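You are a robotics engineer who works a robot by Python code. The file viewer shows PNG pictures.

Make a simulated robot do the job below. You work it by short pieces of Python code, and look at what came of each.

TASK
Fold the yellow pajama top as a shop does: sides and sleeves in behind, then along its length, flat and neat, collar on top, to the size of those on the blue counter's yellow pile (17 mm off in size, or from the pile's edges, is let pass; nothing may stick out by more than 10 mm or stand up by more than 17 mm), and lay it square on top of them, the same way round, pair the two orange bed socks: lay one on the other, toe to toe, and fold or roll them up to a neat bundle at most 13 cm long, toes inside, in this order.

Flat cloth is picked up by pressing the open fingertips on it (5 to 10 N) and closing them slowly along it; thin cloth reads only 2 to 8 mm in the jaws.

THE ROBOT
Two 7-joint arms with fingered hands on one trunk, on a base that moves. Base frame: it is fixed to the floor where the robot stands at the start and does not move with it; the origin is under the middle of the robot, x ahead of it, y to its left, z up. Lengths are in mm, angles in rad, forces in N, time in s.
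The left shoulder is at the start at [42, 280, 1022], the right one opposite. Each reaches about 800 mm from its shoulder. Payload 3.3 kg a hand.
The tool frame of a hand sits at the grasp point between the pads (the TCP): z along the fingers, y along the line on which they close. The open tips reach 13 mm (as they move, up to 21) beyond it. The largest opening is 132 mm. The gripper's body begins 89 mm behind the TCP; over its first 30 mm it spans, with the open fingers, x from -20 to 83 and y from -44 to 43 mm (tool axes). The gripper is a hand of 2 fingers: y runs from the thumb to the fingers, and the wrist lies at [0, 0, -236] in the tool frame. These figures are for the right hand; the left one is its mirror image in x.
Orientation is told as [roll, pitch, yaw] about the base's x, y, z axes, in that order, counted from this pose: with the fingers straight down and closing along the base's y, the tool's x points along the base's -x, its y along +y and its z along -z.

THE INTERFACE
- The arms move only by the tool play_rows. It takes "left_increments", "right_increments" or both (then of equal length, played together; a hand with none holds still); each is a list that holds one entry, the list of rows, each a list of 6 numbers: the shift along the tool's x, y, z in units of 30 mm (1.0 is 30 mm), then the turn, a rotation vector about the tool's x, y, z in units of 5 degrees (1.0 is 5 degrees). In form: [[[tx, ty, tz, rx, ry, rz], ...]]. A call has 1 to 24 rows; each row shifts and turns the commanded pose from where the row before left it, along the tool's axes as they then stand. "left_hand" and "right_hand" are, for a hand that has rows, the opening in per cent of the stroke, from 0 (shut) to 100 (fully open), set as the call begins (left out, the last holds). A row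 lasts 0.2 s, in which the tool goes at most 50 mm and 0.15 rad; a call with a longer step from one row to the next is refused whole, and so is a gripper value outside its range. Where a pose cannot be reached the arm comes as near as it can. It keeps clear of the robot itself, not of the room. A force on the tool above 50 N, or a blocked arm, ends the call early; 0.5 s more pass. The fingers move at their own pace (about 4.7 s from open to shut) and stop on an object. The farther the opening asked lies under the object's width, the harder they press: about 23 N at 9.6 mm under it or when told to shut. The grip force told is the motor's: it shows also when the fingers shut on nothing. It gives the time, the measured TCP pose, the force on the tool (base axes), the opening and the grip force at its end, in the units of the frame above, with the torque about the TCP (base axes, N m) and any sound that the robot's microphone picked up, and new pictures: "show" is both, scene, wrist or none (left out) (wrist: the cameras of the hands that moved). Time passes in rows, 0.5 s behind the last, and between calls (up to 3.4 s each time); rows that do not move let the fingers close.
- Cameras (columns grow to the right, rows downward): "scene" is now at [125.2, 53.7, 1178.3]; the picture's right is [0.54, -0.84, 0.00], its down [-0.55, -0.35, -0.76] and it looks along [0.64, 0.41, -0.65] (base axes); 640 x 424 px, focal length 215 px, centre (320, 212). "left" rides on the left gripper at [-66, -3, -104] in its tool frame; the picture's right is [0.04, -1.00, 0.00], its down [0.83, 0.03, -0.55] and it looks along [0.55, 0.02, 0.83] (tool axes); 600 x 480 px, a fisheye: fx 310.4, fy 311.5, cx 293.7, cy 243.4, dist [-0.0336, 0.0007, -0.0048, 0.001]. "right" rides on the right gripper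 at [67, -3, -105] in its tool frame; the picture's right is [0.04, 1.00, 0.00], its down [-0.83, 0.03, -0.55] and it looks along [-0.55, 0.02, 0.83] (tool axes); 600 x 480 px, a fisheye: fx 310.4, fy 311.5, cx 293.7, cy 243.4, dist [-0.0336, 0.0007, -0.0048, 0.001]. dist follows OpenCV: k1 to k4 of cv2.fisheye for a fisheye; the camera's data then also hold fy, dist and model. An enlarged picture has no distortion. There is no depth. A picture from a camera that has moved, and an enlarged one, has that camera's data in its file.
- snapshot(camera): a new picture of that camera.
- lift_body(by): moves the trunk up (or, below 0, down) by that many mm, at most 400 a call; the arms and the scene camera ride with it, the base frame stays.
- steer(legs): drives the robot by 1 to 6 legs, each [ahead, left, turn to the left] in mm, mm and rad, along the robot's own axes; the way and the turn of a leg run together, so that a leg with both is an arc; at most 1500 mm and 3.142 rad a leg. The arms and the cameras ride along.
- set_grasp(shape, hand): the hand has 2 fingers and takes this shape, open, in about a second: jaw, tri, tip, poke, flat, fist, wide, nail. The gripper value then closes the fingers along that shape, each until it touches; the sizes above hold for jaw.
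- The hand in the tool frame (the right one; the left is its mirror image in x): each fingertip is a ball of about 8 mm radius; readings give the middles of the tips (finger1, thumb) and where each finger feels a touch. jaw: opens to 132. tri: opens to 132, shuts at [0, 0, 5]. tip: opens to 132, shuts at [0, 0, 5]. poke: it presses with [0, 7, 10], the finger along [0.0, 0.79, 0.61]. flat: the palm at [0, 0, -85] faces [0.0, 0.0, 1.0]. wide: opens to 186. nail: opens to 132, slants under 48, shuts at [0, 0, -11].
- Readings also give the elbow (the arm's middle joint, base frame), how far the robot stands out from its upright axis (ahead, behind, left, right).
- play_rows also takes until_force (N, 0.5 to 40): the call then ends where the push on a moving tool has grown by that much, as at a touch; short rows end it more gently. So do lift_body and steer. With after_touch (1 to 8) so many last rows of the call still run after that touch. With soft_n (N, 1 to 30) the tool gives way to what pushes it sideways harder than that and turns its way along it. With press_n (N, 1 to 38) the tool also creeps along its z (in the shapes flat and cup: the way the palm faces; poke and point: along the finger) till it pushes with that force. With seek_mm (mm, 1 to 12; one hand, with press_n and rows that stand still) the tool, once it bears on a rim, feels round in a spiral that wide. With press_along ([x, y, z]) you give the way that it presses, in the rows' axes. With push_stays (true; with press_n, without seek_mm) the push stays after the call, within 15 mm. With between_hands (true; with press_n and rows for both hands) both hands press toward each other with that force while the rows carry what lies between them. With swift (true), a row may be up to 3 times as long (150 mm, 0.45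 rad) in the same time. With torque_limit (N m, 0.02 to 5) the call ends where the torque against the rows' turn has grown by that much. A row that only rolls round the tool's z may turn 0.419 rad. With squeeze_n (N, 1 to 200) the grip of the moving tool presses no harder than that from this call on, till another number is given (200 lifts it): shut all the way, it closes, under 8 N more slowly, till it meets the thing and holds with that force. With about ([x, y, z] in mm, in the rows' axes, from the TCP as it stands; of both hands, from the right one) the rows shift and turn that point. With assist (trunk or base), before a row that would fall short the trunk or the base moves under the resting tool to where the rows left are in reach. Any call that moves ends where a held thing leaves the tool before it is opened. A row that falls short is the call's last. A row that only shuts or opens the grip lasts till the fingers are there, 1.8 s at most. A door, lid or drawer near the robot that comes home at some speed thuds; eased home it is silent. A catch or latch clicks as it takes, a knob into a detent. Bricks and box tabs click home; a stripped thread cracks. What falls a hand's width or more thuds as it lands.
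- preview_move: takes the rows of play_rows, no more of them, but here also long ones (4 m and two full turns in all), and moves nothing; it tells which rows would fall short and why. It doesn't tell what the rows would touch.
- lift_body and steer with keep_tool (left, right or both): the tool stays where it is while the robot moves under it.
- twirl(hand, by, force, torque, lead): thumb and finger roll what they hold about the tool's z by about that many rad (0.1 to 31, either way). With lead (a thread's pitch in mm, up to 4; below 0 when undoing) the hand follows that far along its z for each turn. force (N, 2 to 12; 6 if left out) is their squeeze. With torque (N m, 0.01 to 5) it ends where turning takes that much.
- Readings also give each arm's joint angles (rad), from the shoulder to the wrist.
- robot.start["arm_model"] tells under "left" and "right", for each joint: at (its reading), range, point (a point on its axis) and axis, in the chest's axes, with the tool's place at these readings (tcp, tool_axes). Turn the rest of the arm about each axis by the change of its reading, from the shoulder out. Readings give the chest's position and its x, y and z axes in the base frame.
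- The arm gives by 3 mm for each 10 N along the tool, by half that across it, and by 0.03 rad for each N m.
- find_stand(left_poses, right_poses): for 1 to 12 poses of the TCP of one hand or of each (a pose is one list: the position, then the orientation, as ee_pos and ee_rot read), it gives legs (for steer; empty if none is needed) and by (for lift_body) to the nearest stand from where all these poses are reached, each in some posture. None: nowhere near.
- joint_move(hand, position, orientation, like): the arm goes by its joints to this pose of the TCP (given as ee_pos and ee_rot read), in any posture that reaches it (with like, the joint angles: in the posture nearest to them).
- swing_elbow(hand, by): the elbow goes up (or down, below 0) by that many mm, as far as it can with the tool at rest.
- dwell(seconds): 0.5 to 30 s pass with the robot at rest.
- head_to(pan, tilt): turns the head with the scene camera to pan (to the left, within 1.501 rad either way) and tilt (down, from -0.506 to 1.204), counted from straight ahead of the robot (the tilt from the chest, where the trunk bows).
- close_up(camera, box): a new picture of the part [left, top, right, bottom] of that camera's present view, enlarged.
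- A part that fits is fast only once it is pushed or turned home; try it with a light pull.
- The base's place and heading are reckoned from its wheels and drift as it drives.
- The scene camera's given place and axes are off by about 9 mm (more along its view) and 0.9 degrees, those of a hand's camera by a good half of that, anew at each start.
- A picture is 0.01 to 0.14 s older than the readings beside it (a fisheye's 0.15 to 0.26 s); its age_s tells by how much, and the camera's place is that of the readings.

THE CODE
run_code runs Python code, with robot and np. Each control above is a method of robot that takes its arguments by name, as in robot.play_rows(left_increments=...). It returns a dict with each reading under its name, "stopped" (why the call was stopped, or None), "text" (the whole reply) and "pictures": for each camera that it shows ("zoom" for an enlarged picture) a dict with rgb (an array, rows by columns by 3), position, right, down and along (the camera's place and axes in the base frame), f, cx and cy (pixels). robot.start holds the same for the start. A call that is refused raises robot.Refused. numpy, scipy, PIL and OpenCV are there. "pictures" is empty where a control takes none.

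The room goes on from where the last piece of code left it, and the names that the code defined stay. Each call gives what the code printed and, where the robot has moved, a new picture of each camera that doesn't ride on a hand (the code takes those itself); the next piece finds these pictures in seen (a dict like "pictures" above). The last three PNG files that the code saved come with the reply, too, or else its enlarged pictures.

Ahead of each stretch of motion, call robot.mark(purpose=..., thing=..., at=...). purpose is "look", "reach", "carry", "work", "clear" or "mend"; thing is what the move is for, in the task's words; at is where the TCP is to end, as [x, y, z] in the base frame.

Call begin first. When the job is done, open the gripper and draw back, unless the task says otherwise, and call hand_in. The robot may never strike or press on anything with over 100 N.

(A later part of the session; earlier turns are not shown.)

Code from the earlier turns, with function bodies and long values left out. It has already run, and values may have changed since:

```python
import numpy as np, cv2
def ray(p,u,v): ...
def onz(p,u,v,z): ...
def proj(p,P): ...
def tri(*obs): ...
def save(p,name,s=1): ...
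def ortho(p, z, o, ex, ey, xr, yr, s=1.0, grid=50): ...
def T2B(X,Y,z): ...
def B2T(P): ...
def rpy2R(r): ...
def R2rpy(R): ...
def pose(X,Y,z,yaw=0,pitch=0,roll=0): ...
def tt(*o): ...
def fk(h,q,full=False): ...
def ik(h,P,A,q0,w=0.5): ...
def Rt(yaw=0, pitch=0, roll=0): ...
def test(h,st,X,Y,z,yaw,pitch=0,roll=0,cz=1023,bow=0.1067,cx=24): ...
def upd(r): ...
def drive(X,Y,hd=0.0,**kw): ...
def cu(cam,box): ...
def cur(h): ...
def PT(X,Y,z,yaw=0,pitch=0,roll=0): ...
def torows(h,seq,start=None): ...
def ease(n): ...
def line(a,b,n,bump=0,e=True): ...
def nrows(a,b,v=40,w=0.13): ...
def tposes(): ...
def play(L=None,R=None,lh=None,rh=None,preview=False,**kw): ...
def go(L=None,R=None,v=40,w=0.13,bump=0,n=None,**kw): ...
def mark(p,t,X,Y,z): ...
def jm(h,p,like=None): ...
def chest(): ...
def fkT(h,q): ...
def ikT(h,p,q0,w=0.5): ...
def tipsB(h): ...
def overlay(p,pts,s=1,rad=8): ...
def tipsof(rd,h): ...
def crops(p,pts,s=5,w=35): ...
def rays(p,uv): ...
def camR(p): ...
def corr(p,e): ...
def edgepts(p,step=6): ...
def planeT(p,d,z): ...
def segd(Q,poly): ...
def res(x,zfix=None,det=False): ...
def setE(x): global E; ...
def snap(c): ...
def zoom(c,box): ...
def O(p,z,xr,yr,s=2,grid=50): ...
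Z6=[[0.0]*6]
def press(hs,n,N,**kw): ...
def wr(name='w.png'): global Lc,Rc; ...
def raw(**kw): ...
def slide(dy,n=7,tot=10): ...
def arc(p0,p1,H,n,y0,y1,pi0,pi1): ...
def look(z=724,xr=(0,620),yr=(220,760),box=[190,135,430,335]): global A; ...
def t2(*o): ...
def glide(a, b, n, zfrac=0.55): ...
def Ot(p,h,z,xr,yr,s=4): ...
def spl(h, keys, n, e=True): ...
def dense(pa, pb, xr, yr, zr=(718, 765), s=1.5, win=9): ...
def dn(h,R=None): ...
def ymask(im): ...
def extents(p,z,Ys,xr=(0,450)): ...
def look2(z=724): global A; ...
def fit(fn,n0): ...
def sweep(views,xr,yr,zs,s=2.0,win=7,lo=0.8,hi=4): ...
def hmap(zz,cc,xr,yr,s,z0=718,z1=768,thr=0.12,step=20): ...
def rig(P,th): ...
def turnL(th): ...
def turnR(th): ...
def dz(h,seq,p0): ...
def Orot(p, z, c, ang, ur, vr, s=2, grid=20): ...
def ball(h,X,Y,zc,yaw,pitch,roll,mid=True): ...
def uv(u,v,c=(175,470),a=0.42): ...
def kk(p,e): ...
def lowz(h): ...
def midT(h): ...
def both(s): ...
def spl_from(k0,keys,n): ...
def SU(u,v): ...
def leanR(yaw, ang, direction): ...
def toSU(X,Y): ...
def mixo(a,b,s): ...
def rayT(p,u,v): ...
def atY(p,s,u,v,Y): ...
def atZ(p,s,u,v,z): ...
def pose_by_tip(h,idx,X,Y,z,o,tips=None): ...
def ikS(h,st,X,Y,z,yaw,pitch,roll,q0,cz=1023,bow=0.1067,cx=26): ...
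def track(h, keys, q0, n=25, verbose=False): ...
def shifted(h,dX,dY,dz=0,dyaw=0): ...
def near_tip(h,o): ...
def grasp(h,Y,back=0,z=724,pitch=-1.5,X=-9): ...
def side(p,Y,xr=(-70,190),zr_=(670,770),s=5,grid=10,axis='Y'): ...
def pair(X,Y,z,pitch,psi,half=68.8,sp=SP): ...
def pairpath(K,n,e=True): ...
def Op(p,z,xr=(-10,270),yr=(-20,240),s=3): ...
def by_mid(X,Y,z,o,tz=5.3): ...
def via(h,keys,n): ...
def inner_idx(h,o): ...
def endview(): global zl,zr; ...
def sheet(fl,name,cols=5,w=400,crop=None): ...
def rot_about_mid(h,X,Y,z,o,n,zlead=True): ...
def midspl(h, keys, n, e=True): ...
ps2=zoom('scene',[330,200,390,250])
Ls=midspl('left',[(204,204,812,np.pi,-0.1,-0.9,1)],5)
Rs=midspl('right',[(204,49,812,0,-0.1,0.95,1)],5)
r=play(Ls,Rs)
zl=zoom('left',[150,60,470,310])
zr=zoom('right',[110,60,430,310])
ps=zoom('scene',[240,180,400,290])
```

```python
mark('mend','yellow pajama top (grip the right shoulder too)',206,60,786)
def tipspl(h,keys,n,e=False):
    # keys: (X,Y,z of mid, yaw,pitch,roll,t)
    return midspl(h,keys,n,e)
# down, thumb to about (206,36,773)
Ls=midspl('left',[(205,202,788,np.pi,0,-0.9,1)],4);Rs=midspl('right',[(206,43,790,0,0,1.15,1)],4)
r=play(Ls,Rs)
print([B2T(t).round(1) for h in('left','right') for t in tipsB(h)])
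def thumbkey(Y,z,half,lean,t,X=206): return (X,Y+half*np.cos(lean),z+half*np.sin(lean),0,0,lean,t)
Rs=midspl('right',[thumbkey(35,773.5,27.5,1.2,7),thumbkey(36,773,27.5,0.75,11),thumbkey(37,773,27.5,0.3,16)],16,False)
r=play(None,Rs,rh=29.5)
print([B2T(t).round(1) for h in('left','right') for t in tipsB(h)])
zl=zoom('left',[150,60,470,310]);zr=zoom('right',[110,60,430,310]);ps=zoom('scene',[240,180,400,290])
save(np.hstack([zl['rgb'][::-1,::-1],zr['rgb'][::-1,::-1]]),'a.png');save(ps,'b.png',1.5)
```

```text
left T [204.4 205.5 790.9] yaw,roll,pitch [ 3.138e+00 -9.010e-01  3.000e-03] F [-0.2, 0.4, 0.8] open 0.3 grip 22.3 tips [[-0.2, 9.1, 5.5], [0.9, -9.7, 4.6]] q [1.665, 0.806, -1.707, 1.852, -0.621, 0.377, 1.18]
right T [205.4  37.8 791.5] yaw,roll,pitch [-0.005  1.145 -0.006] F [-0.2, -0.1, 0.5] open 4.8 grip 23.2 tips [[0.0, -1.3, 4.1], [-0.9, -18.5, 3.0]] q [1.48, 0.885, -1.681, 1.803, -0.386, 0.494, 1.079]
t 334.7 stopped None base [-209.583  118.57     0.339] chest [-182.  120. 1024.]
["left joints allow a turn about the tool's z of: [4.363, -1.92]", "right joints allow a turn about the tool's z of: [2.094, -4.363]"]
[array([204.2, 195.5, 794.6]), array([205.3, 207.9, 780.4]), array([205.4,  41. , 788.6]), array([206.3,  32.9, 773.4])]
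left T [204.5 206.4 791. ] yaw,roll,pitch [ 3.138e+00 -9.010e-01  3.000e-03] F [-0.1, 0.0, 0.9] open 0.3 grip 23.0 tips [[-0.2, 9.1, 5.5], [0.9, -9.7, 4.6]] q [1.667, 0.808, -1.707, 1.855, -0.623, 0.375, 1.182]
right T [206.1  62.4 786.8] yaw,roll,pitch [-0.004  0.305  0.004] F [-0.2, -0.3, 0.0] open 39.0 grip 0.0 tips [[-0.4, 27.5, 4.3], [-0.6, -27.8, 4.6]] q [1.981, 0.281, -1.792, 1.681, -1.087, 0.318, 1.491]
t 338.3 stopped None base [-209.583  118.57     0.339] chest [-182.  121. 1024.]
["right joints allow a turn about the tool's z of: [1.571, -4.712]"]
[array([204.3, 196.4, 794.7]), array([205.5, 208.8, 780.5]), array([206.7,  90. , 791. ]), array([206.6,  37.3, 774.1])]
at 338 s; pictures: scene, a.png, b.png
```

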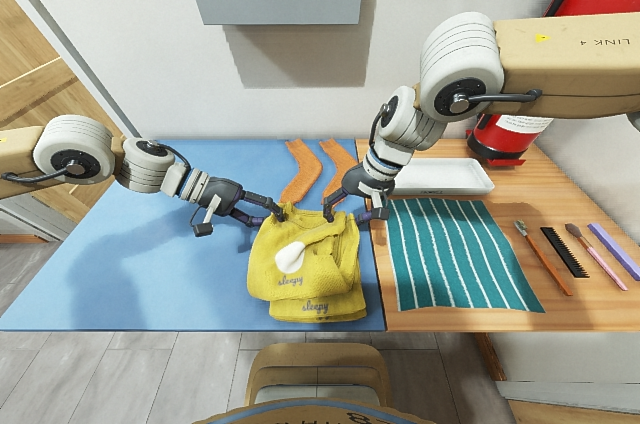

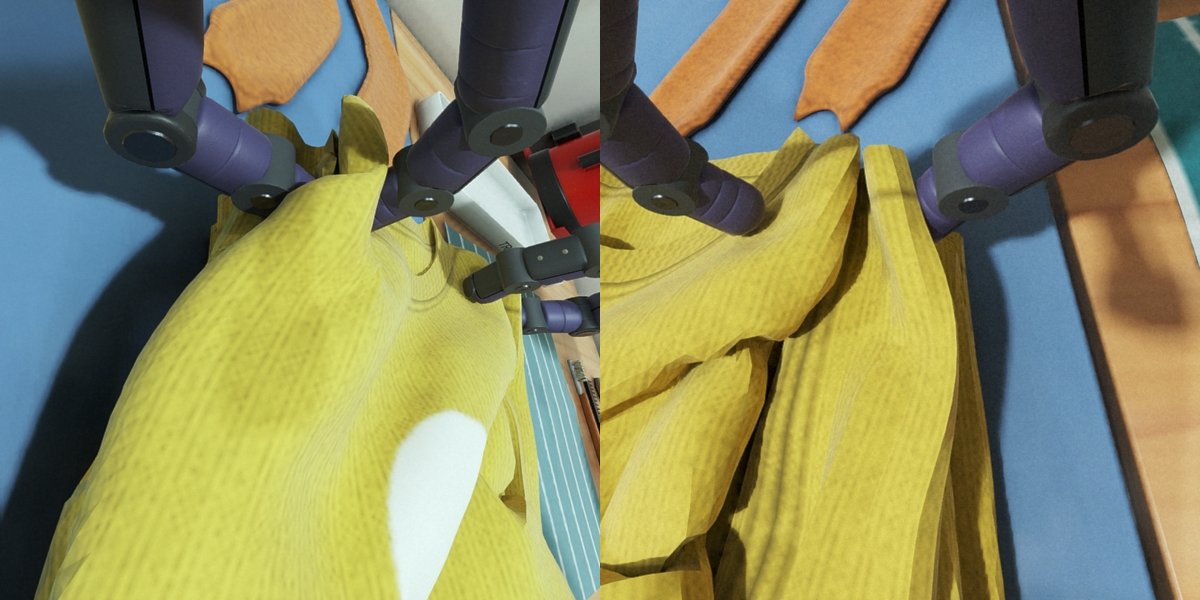

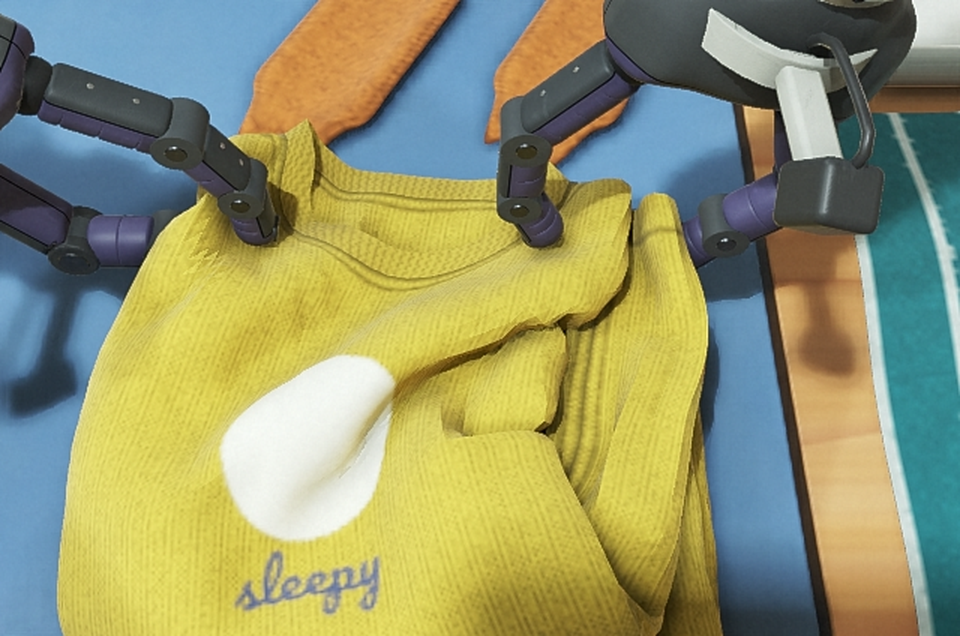

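```python
Rs=midspl('right',[(206,67,778.5,0,0,0.22,3),(206,72,778,0,0,0.4,7),(206,72,778,0,0,0.45,10)],10,False)
r=play(None,Rs,rh=0)
print([B2T(t).round(1) for h in('left','right') for t in tipsB(h)])
mark('mend','yellow pajama top (lift it off the pile)',200,205,825)
Ls=midspl('left',[(200,204,822,np.pi,-0.15,-0.9,1)],6);Rs=midspl('right',[(200,68,822,0,-0.15,0.9,1)],6)
r=play(Ls,Rs)
zl=zoom('left',[150,60,470,310]);zr=zoom('right',[110,60,430,310]);ps=zoom('scene',[240,180,400,290])
save(np.hstack([zl['rgb'][::-1,::-1],zr['rgb'][::-1,::-1]]),'a.png');save(ps,'b.png',1.5)
```

```text
left T [204.6 206.2 791. ] yaw,roll,pitch [ 3.138e+00 -9.010e-01  3.000e-03] F [-0.3, 0.2, 0.8] open 0.3 grip 22.3 tips [[-0.2, 9.1, 5.5], [0.9, -9.7, 4.6]] q [1.667, 0.808, -1.707, 1.854, -0.623, 0.375, 1.182]
right T [206.   69.7 783.2] yaw,roll,pitch [-0.002  0.445 -0.001] F [0.0, -0.4, 1.3] open 0.9 grip 23.1 tips [[0.0, 11.1, 6.3], [0.2, -7.4, 5.0]] q [1.904, 0.389, -1.752, 1.745, -0.991, 0.264, 1.456]
t 340.6 stopped None base [-209.583  118.57     0.339] chest [-182.  121. 1024.]
["right joints allow a turn about the tool's z of: [1.745, -4.712]"]
[array([204.3, 196.2, 794.7]), array([205.5, 208.6, 780.5]), array([206.1,  82.4, 782.3]), array([205.8,  65.2, 775.5])]
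left T [199.3 208.2 825.2] yaw,roll,pitch [-3.136 -0.9   -0.151] F [-0.2, -0.1, 0.0] open 0.3 grip 23.0 tips [[-0.2, 9.1, 5.5], [0.9, -9.7, 4.6]] q [1.717, 0.887, -1.665, 2.011, -0.621, 0.258, 1.175]
right T [199.   63.2 824.6] yaw,roll,pitch [ 0.003  0.899 -0.148] F [-0.5, -0.1, 0.4] open 0.0 grip 22.9 tips [[-0.6, 12.0, 7.2], [-0.1, -7.0, 3.7]] q [1.714, 0.798, -1.662, 2.009, -0.609, 0.187, 1.225]
t 342.2 stopped None base [-209.583  118.57     0.339] chest [-182.  120. 1025.]
["left joints allow a turn about the tool's z of: [4.189, -1.92]", "right joints allow a turn about the tool's z of: [1.745, -4.363]"]
at 342 s; pictures: scene, a.png, b.png
```

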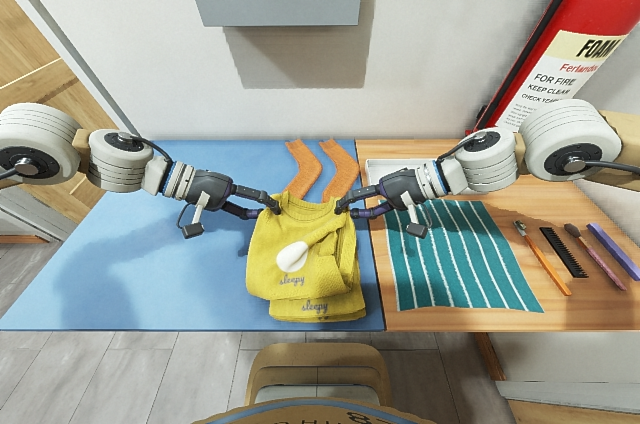

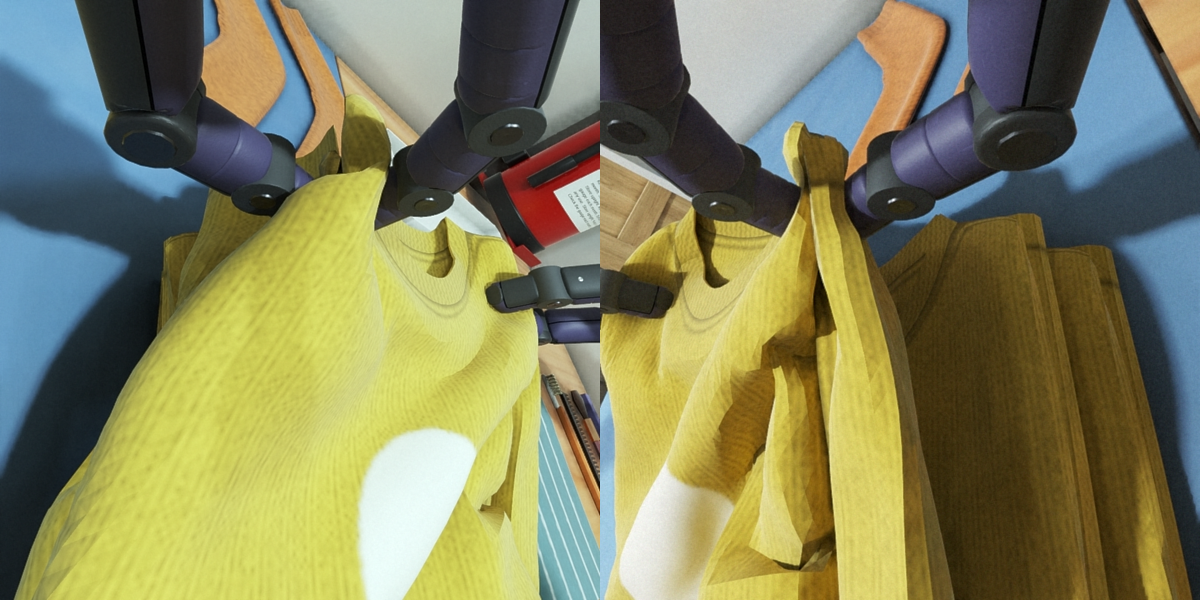

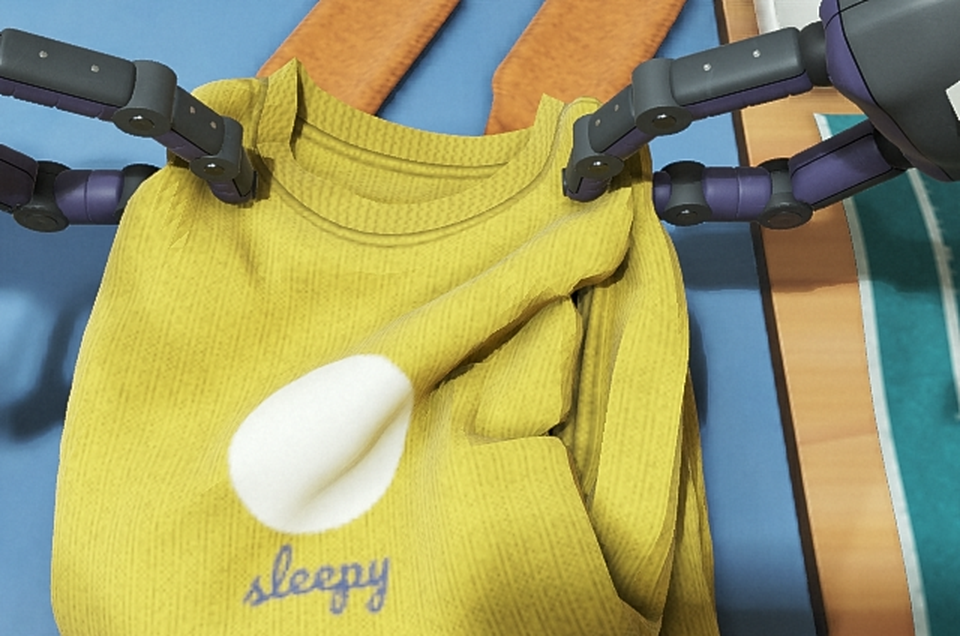

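```python
mark('mend','yellow pajama top (lift it off the pile)',200,205,990)
def both(KL,KR,n0,e=True): return fit(lambda n:(midspl('left',KL,n,e),midspl('right',KR,n,e)),n0)
KL=[(192,200,900,np.pi,-0.42,-0.9,1),(200,196,985,np.pi,-0.55,-0.9,2)];KR=[(192,62,900,0,-0.42,0.9,1),(200,58,985,0,-0.55,0.9,2)]
Ls,Rs=both(KL,KR,10)
r=play(Ls,Rs,preview=True)
r=play(Ls,Rs)
zl=zoom('left',[100,0,470,310]);zr=zoom('right',[110,0,480,310]);ps=zoom('scene',[210,60,420,290])
save(np.hstack([zl['rgb'][::-1,::-1],zr['rgb'][::-1,::-1]]),'a.png');save(ps,'b.png',1.5)
```

```text
every row is in reach
left fingertips at the last pose, as now bent (base frame): [[538.0, 272.0, 991.0], [541.0, 286.0, 979.0]]
right fingertips at the last pose, as now bent (base frame): [[577.0, 155.0, 992.0], [589.0, 144.0, 981.0]]
left T [198.  199.3 988.6] yaw,roll,pitch [ 3.141 -0.899 -0.55 ] F [-0.6, -0.2, -0.1] open 0.3 grip 22.9 tips [[-0.2, 9.1, 5.5], [0.9, -9.7, 4.6]] q [2.065, 0.934, -1.477, 2.213, -0.737, 0.168, 1.307]
right T [198.   53.3 988. ] yaw,roll,pitch [-0.006  0.904 -0.557] F [-0.2, -0.8, 0.0] open 0.0 grip 22.9 tips [[-0.6, 12.0, 7.2], [-0.1, -7.0, 3.7]] q [2.056, 0.901, -1.473, 2.22, -0.733, 0.126, 1.33]
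t 344.6 stopped None base [-209.583  118.57     0.339] chest [-183.  120. 1026.]
["left joints allow a turn about the tool's z of: [4.189, -1.745]", "right joints allow a turn about the tool's z of: [1.571, -4.363]"]
at 345 s; pictures: scene, a.png, b.png
```

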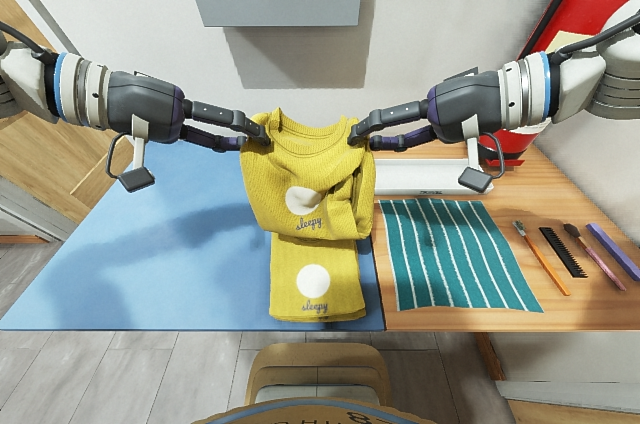

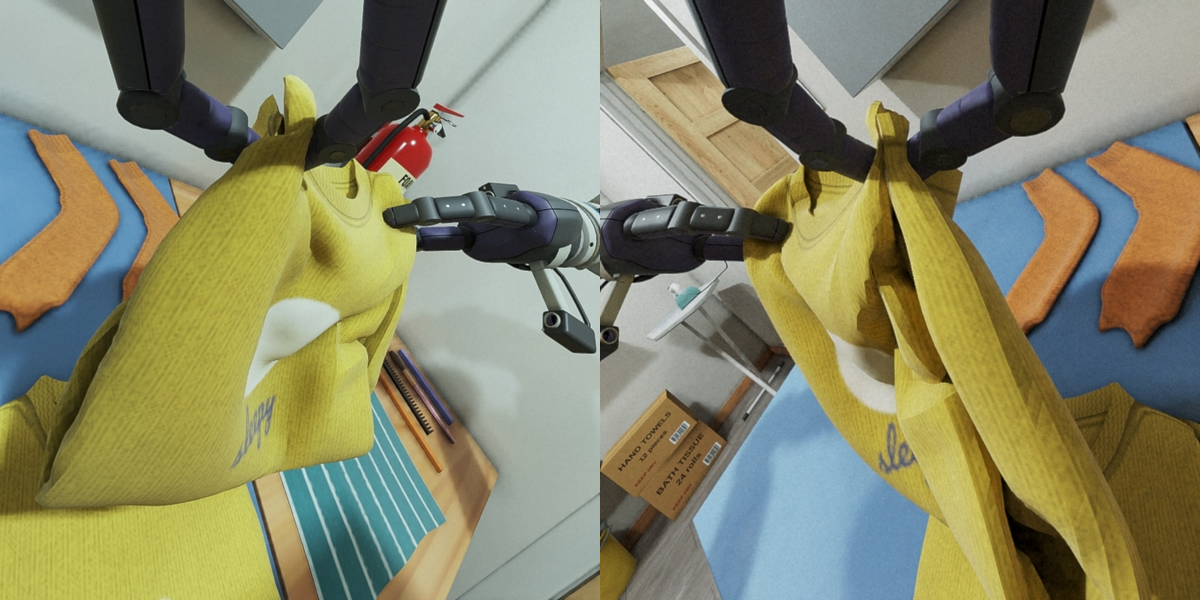

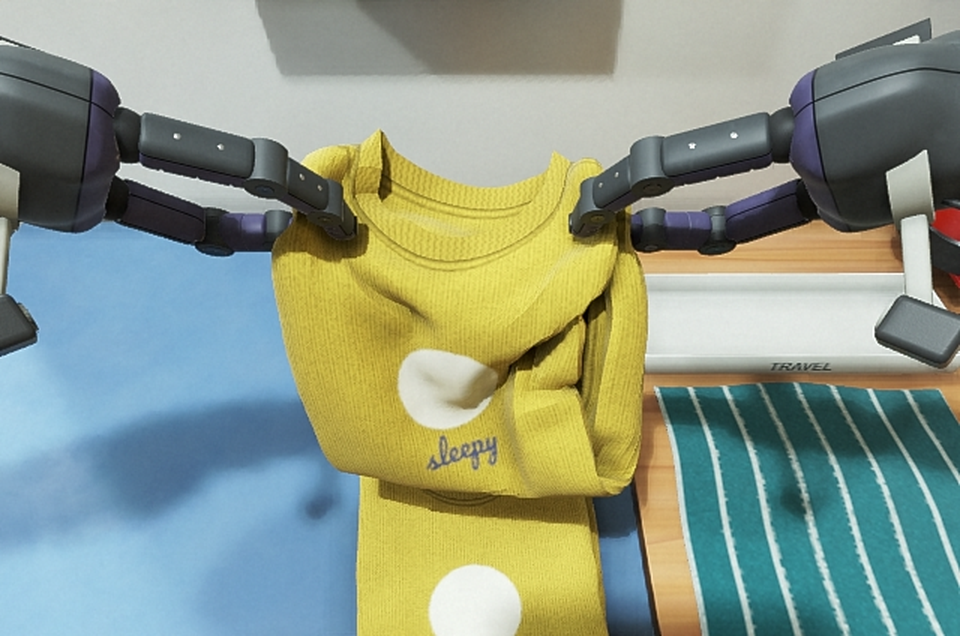

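```python
mark('mend','yellow pajama top (carry it to the free counter)',372,495,755)
r=drive(-142,420);tposes()
ps=zoom('scene',[210,60,420,290]);save(ps,'c.png',1.2)
yl=midT('left')[1];yr_=midT('right')[1];print(midT('left'),midT('right'))
yc=422
KL=[(255,yc+70,895,np.pi,-0.55,-0.9,1),(305,yc+71,825,np.pi,-0.35,-0.88,1.8),(350,yc+72,775,np.pi,-0.12,-0.85,2.5),(372,yc+72,752,np.pi,0,-0.8,3)]
KR=[(k[0],2*yc-k[1],k[2],0,k[4],-k[5],k[6]) for k in KL]
Ls,Rs=both(KL,KR,14)
r=play(Ls,Rs,preview=True)
```

```text
left T [265.7 497.2 988.2] yaw,roll,pitch [ 3.137 -0.901 -0.546] F [-0.4, -0.4, 0.0] open 0.3 grip 23.3 tips [[-0.2, 9.1, 5.5], [0.9, -9.7, 4.6]] q [2.065, 0.937, -1.477, 2.217, -0.737, 0.168, 1.307]
right T [265.3 350.7 987.9] yaw,roll,pitch [-0.01   0.902 -0.561] F [-0.5, -0.7, 0.2] open 0.0 grip 23.3 tips [[-0.6, 12.0, 7.2], [-0.1, -7.0, 3.7]] q [2.056, 0.901, -1.473, 2.222, -0.733, 0.124, 1.33]
t 347.1 stopped None base [-1.41863e+02  4.17703e+02  3.36000e-01] chest [-115.  419. 1026.]
[267.70602356 493.45493648 985.50320132] [266.35741939 356.53242297 986.89718772]
every row is in reach
left fingertips at the last pose, as now bent (base frame): [[605.0, 611.0, 758.0], [601.0, 624.0, 745.0]]
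right fingertips at the last pose, as now bent (base frame): [[648.0, 490.0, 760.0], [653.0, 476.0, 748.0]]
at 347 s; pictures: scene, c.png
```

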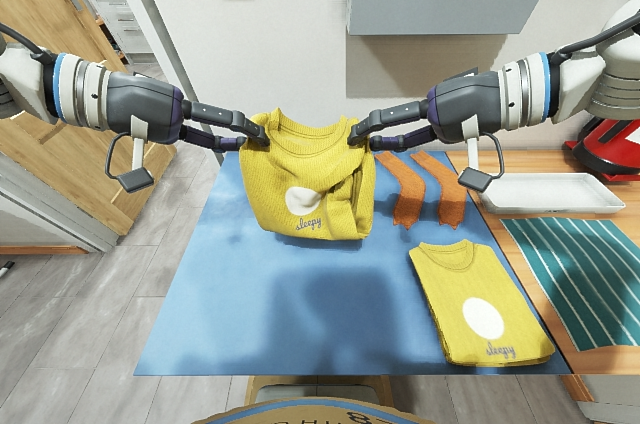

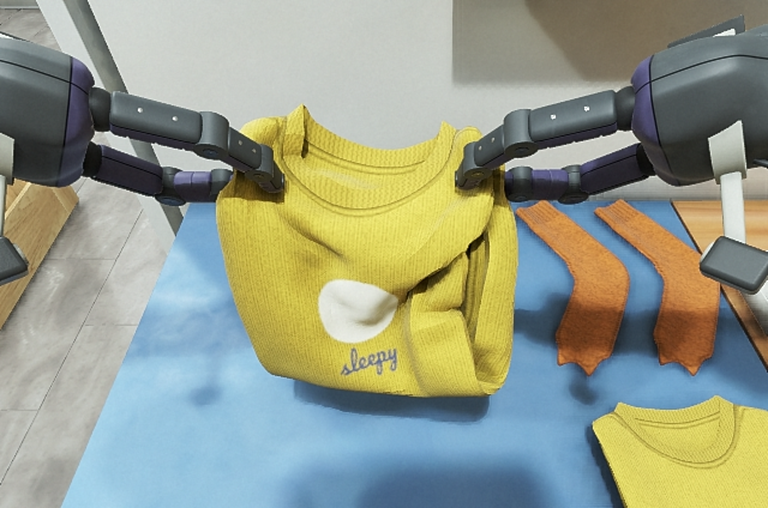

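```python
r=play(Ls,Rs)
print([B2T(t).round(1) for h in('left','right') for t in tipsB(h)])
zl=zoom('left',[100,0,470,310]);zr=zoom('right',[110,0,480,310]);ps=zoom('scene',[240,160,400,300])
save(np.hstack([zl['rgb'][::-1,::-1],zr['rgb'][::-1,::-1]]),'a.png');save(ps,'b.png',1.5)
save(O(ps,745,(170,440),(290,560),3,20),'c.png')
```

```text
left T [372.  497.7 755.6] yaw,roll,pitch [ 3.141e+00 -8.010e-01  2.000e-03] F [-0.3, -0.5, 0.5] open 0.3 grip 23.3 tips [[-0.2, 9.1, 5.5], [0.9, -9.7, 4.6]] q [1.662, 0.476, -1.761, 1.232, -0.74, 0.588, 0.977]
right T [372.8 345.7 756. ] yaw,roll,pitch [0.    0.799 0.   ] F [-0.7, 0.2, -0.2] open 0.0 grip 23.3 tips [[-0.6, 12.0, 7.2], [-0.1, -7.0, 3.7]] q [1.663, 0.452, -1.761, 1.22, -0.738, 0.583, 0.986]
t 354.1 stopped None base [-1.41896e+02  4.17609e+02  3.36000e-01] chest [-113.  418. 1025.]
["left joints allow a turn about the tool's z of: [4.538, -2.443]", "right joints allow a turn about the tool's z of: [2.443, -4.538]"]
[array([371.8, 487.4, 758.3]), array([372.9, 501.1, 745.4]), array([373.4, 359.2, 759.6]), array([372.9, 343.5, 748.4])]
at 354 s; pictures: scene, a.png, b.png, c.png
```

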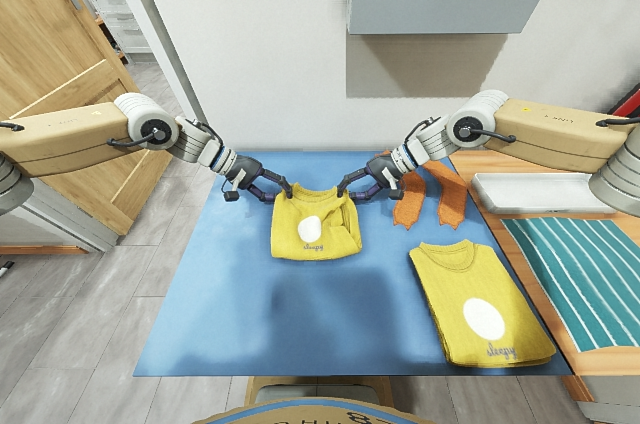

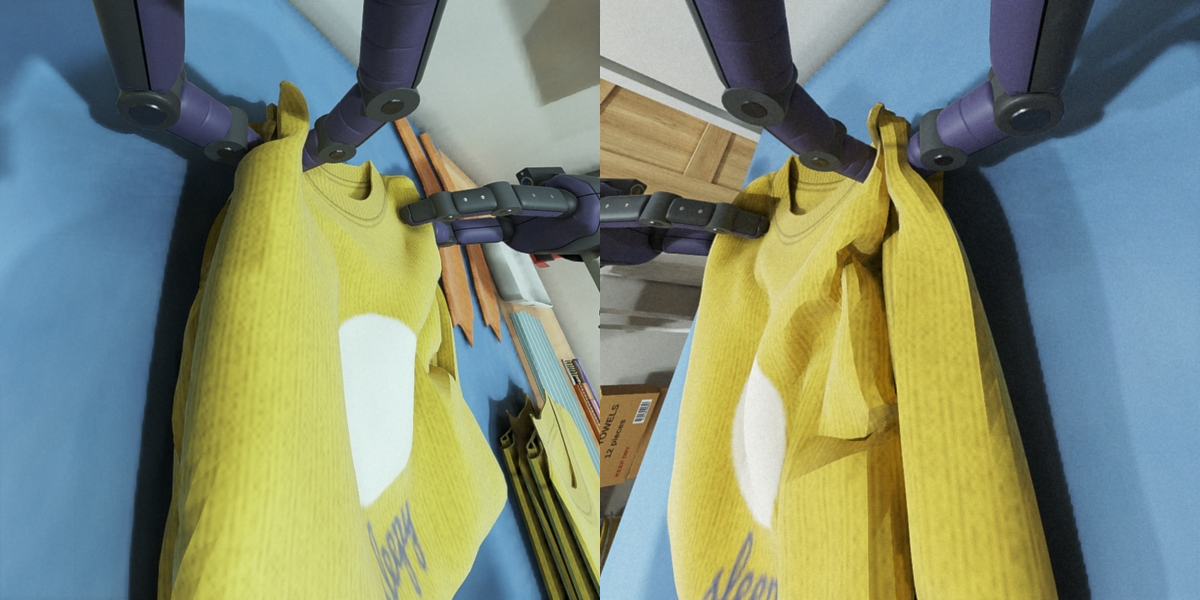

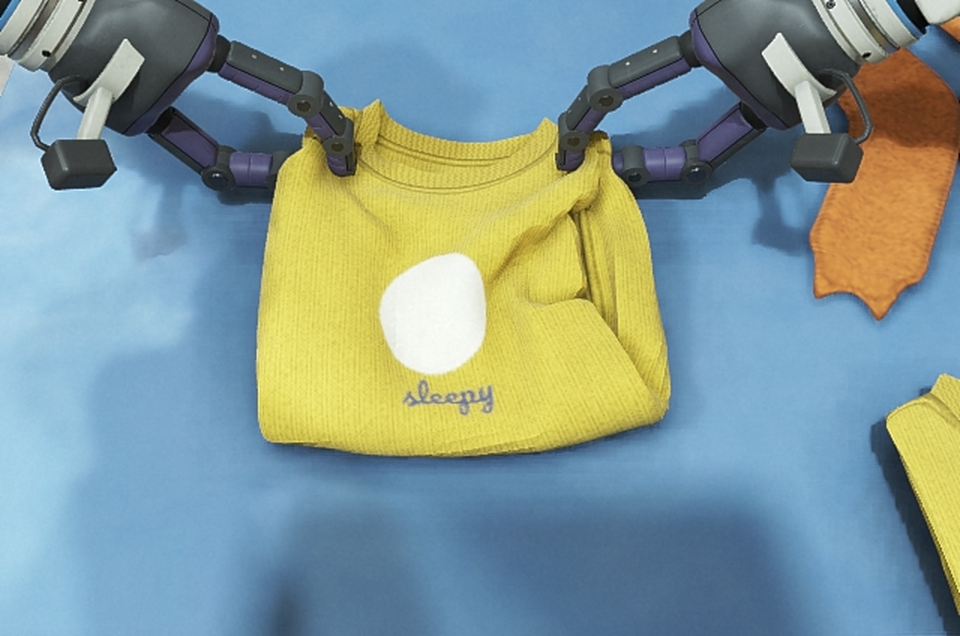

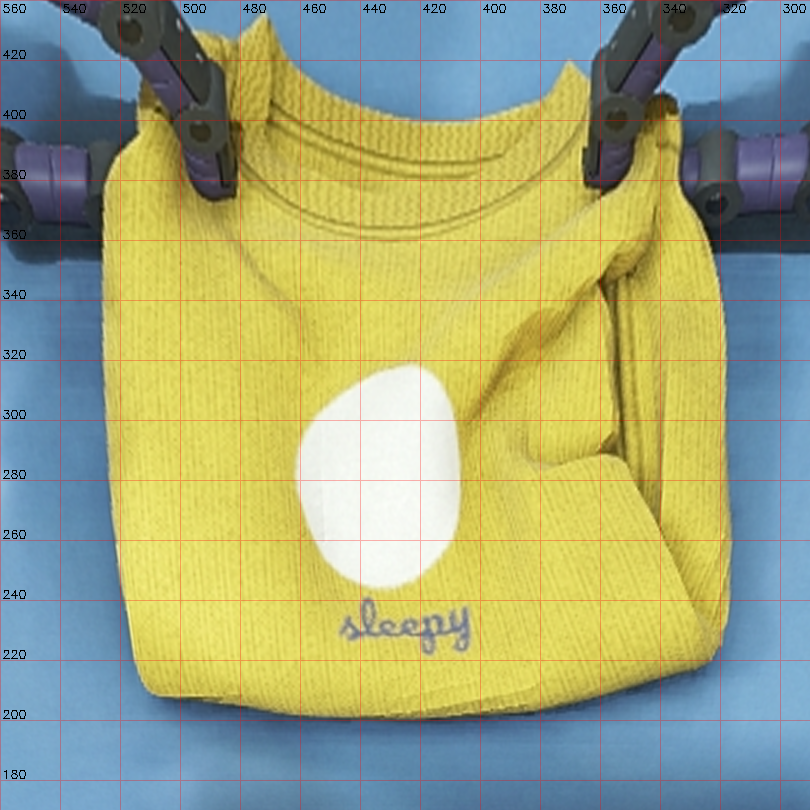

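```python
mark('mend','yellow pajama top (let the hem go, take the shoulders alone)',375,505,772)
KL=[(372,497,746,np.pi,0,-0.65,2),(372,507,742,np.pi,0,-0.42,7),(373,512,750,np.pi,0,-0.35,10),(374,508,775,np.pi,0,-0.25,14)]
KR=[(372,348,747,0,0,0.65,2),(372,339,743,0,0,0.42,7),(373,335,750,0,0,0.35,10),(374,342,775,0,0,0.25,14)]
Ls,Rs=both(KL,KR,14,False)
r=play(Ls,Rs,lh=26,rh=26)
print([B2T(t).round(1) for h in('left','right') for t in tipsB(h)])
zl=zoom('left',[170,60,450,290]);zr=zoom('right',[130,60,410,290]);ps=zoom('scene',[255,165,385,270])
save(np.hstack([zl['rgb'][::-1,::-1],zr['rgb'][::-1,::-1]]),'a.png');save(ps,'b.png',1.5)
a=Ot(zl,'left',745,(320,430),(460,550),5);b=Ot(zr,'right',745,(320,430),(300,390),5)
c=O(ps,745,(320,430),(460,550),5,20);d=O(ps,745,(320,430),(300,390),5,20)
save(np.vstack([np.hstack([a,b]),np.hstack([c,d])]),'c.png')
```

```text
left T [374.  509.6 779.9] yaw,roll,pitch [ 3.14  -0.248  0.   ] F [0.4, 0.2, 0.4] open 36.0 grip 0.0 tips [[0.3, 25.3, 5.3], [-0.2, -26.2, 4.0]] q [1.981, 0.075, -2.039, 1.047, -1.087, 0.611, 1.086]
right T [373.4 340.7 780.3] yaw,roll,pitch [-0.002  0.251 -0.003] F [-0.2, -0.8, 0.0] open 34.5 grip 0.0 tips [[0.4, 24.6, 5.3], [0.3, -26.2, 4.5]] q [1.958, 0.035, -1.991, 0.991, -1.133, 0.59, 1.066]
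t 358.0 stopped None base [-1.41896e+02  4.17609e+02  3.36000e-01] chest [-113.  418. 1025.]
["left joints allow a turn about the tool's z of: [4.538, -2.094]", "right joints allow a turn about the tool's z of: [2.269, -4.538]"]
[array([374.3, 483.8, 781. ]), array([373.9, 534. , 769.6]), array([373. , 365.9, 781.3]), array([373. , 316.4, 769.4])]
at 358 s; pictures: scene, a.png, b.png, c.png
```

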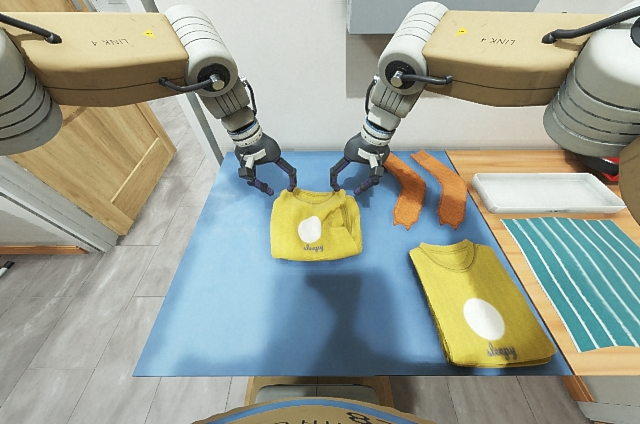

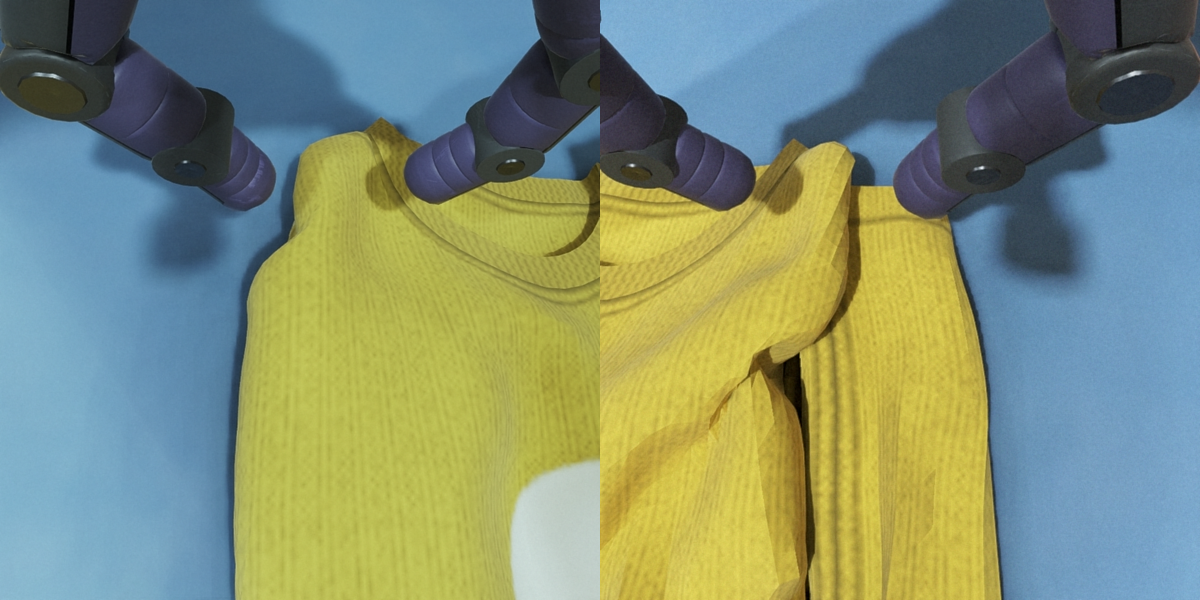

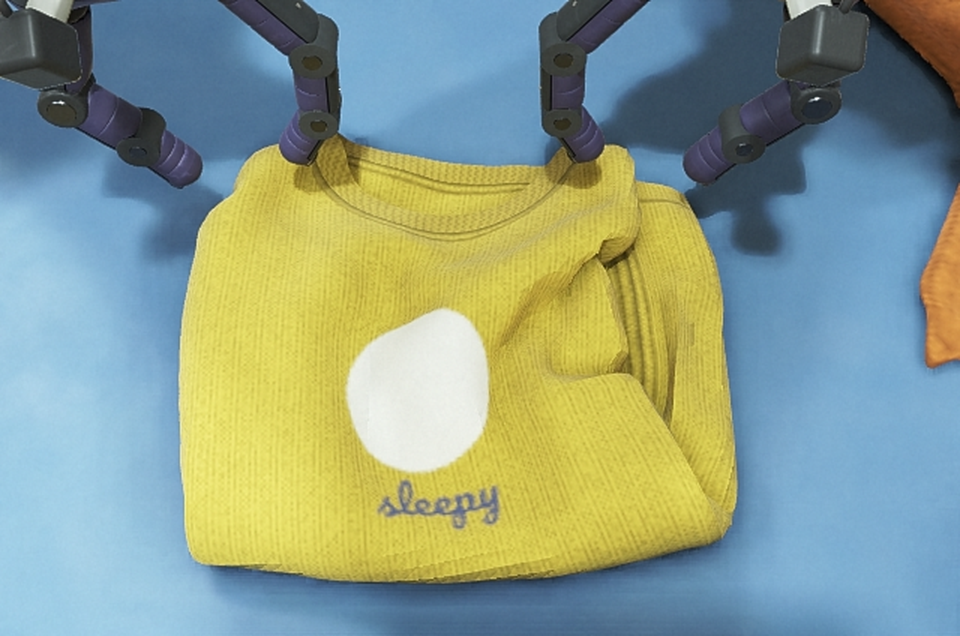

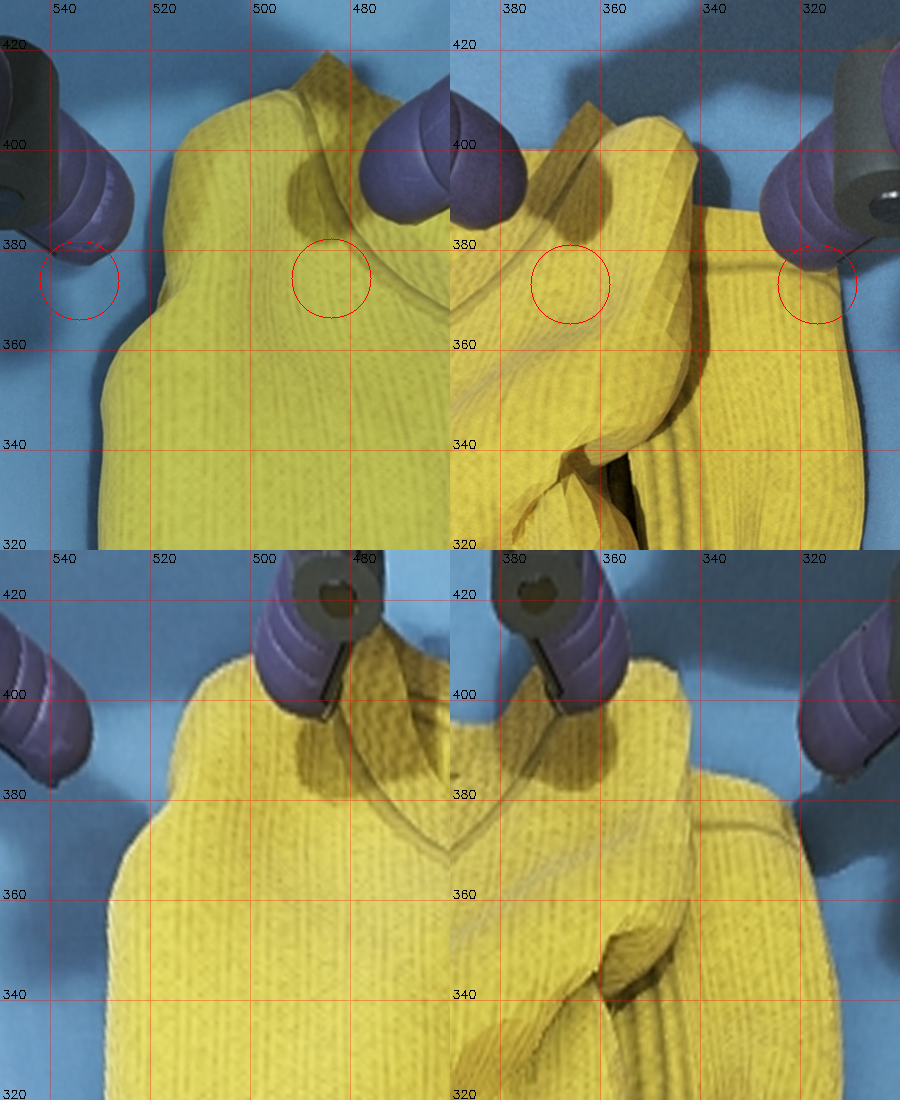

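```python
mark('mend','yellow pajama top (pinch the shoulders alone)',387,506,745)
KL=[(384,507,762,np.pi,0,-0.2,1),(387,506,740.5,np.pi,0,-0.12,2)];KR=[(384,349,762,0,0,0.2,1),(387,351.5,741,0,0,0.08,2)]
Ls,Rs=both(KL,KR,7)
r=play(Ls,Rs,lh=17,rh=17)
print([B2T(t).round(1) for h in('left','right') for t in tipsB(h)])
zl=zoom('left',[200,90,420,270]);zr=zoom('right',[160,90,380,270]);A=np.hstack([zl['rgb'][::-1,::-1],zr['rgb'][::-1,::-1]])
rows=[[[0,-2/3/30,0.5/30,0,0,0]]*3+Z6*3]
r=raw(left_increments=rows,right_increments=rows,left_hand=0,right_hand=0)
zl=zoom('left',[200,90,420,270]);zr=zoom('right',[160,90,380,270]);ps=zoom('scene',[255,165,385,270])
save(A,'c.png');save(np.hstack([zl['rgb'][::-1,::-1],zr['rgb'][::-1,::-1]]),'a.png');save(ps,'b.png',1.5)
```

```text
left T [387.7 506.5 746.6] yaw,roll,pitch [-3.14e+00 -1.21e-01 -3.00e-03] F [0.3, 0.0, 0.5] open 21.6 grip 0.0 tips [[0.2, 19.0, 5.0], [-0.7, -20.3, 4.4]] q [1.916, -0.141, -2.227, 0.78, -1.091, 0.71, 1.045]
right T [387.7 350.5 746.8] yaw,roll,pitch [0.002 0.082 0.002] F [-0.1, -0.6, -0.4] open 22.2 grip 0.0 tips [[0.2, 19.2, 4.7], [-0.3, -19.9, 4.9]] q [1.915, -0.286, -2.414, 0.663, -0.998, 0.88, 1.136]
t 360.9 stopped None base [-1.41896e+02  4.17609e+02  3.36000e-01] chest [-113.  418. 1025.]
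["left joints allow a turn about the tool's z of: [4.363, -1.222]", "right joints allow a turn about the tool's z of: [0.0, -4.363]"]
[array([387.9, 487. , 743.9]), array([387. , 526.1, 739.8]), array([387.5, 370. , 743.7]), array([388. , 331.1, 740.3])]
left T [388.  508.1 744.8] yaw,roll,pitch [-3.14e+00 -1.22e-01 -3.00e-03] F [0.4, -0.4, 0.5] open 0.0 grip 22.9 tips [[0.4, 9.8, 6.7], [0.1, -6.1, 6.0]] q [1.911, -0.138, -2.229, 0.78, -1.087, 0.707, 1.044]
right T [387.4 349.3 745.3] yaw,roll,pitch [0.002 0.082 0.002] F [-0.4, 0.9, 1.2] open 0.0 grip 22.6 tips [[-0.6, 10.6, 6.9], [-0.4, -5.9, 5.1]] q [1.913, -0.279, -2.409, 0.67, -0.998, 0.873, 1.134]
t 363.5 stopped None base [-1.41896e+02  4.17609e+02  3.36000e-01] chest [-114.  418. 1025.]
[]
at 364 s; pictures: scene, c.png, a.png, b.png
```

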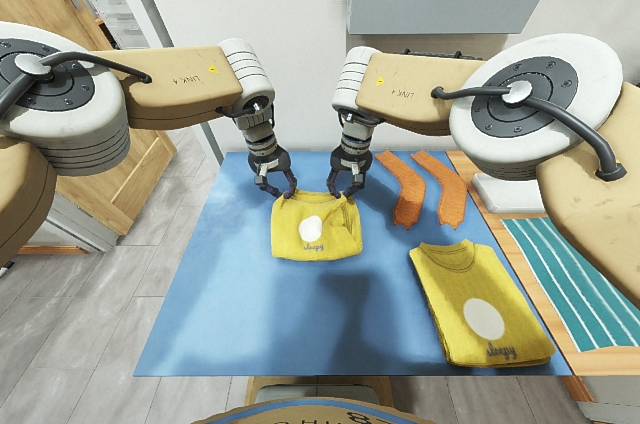

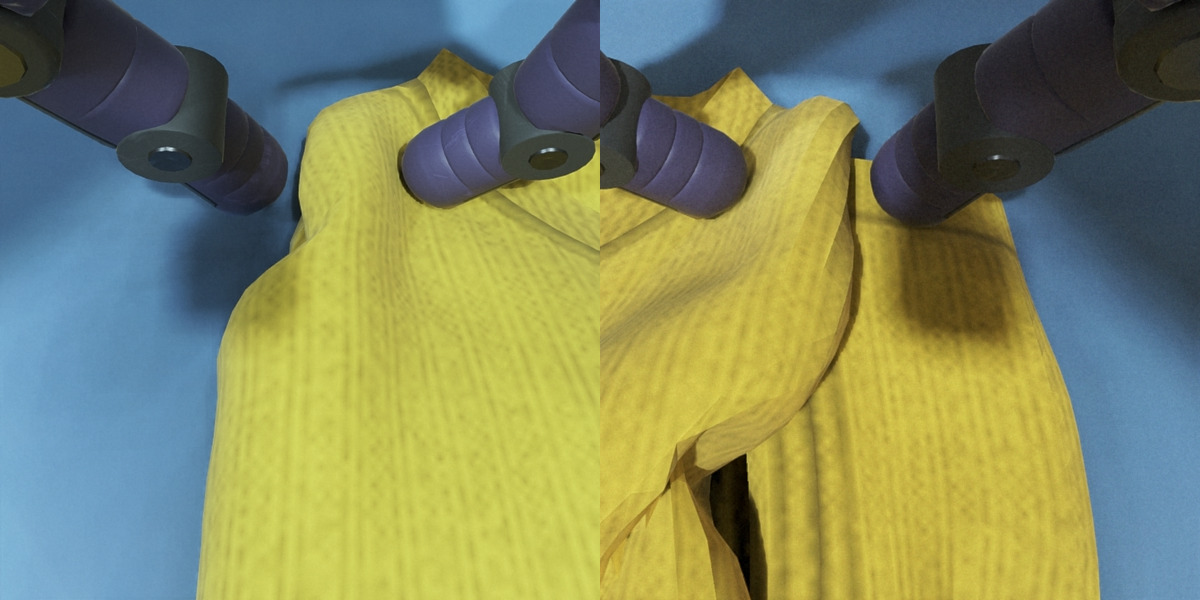

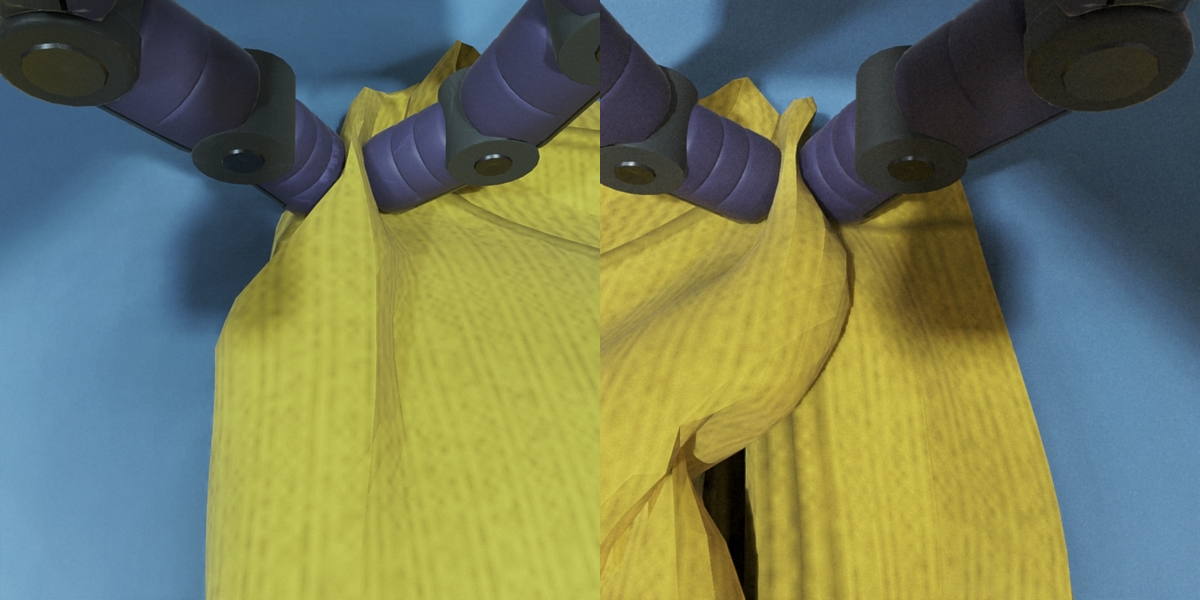

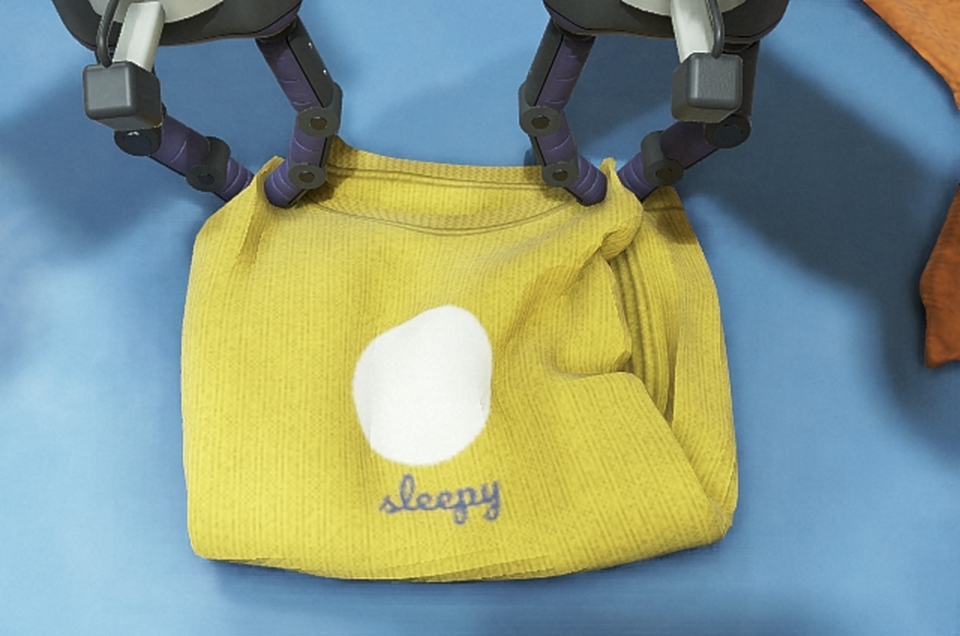

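```python
mark('mend','yellow pajama top (open the collar half toward me)',365,505,790)
yc=428.5
KL=[(384,yc+78,758,np.pi,0,-0.45,1),(366,yc+77,790,np.pi-0.3,0,-0.85,2)]
def mir(KL,yc): return [(k[0],2*yc-k[1],k[2],np.pi-k[3],k[4],-k[5],k[6]) for k in KL]
Ls,Rs=both(KL,mir(KL,yc),8)
r=play(Ls,Rs)
zl=zoom('left',[120,20,470,310]);zr=zoom('right',[110,20,460,310]);ps=zoom('scene',[245,150,395,275])
save(np.hstack([zl['rgb'][::-1,::-1],zr['rgb'][::-1,::-1]]),'a.png');save(ps,'b.png',1.5)
```

```text
left T [364.3 510.3 792.5] yaw,roll,pitch [ 2.846 -0.845 -0.004] F [-0.1, -0.4, 0.6] open 0.0 grip 23.1 tips [[0.4, 9.8, 6.7], [-0.1, -6.1, 4.9]] q [1.733, 0.569, -1.778, 1.346, -0.698, 0.623, 0.749]
right T [366.3 346.9 792.4] yaw,roll,pitch [0.298 0.846 0.002] F [-0.2, 0.1, 0.1] open 0.0 grip 23.5 tips [[-0.6, 10.6, 6.9], [-0.4, -5.7, 4.9]] q [1.768, 0.506, -1.866, 1.332, -0.593, 0.635, 0.834]
t 366.3 stopped None base [-1.41896e+02  4.17609e+02  3.36000e-01] chest [-114.  418. 1026.]
["left joints allow a turn about the tool's z of: [4.189, -2.618]", "right joints allow a turn about the tool's z of: [2.618, -4.363]"]
at 366 s; pictures: scene, a.png, b.png
```

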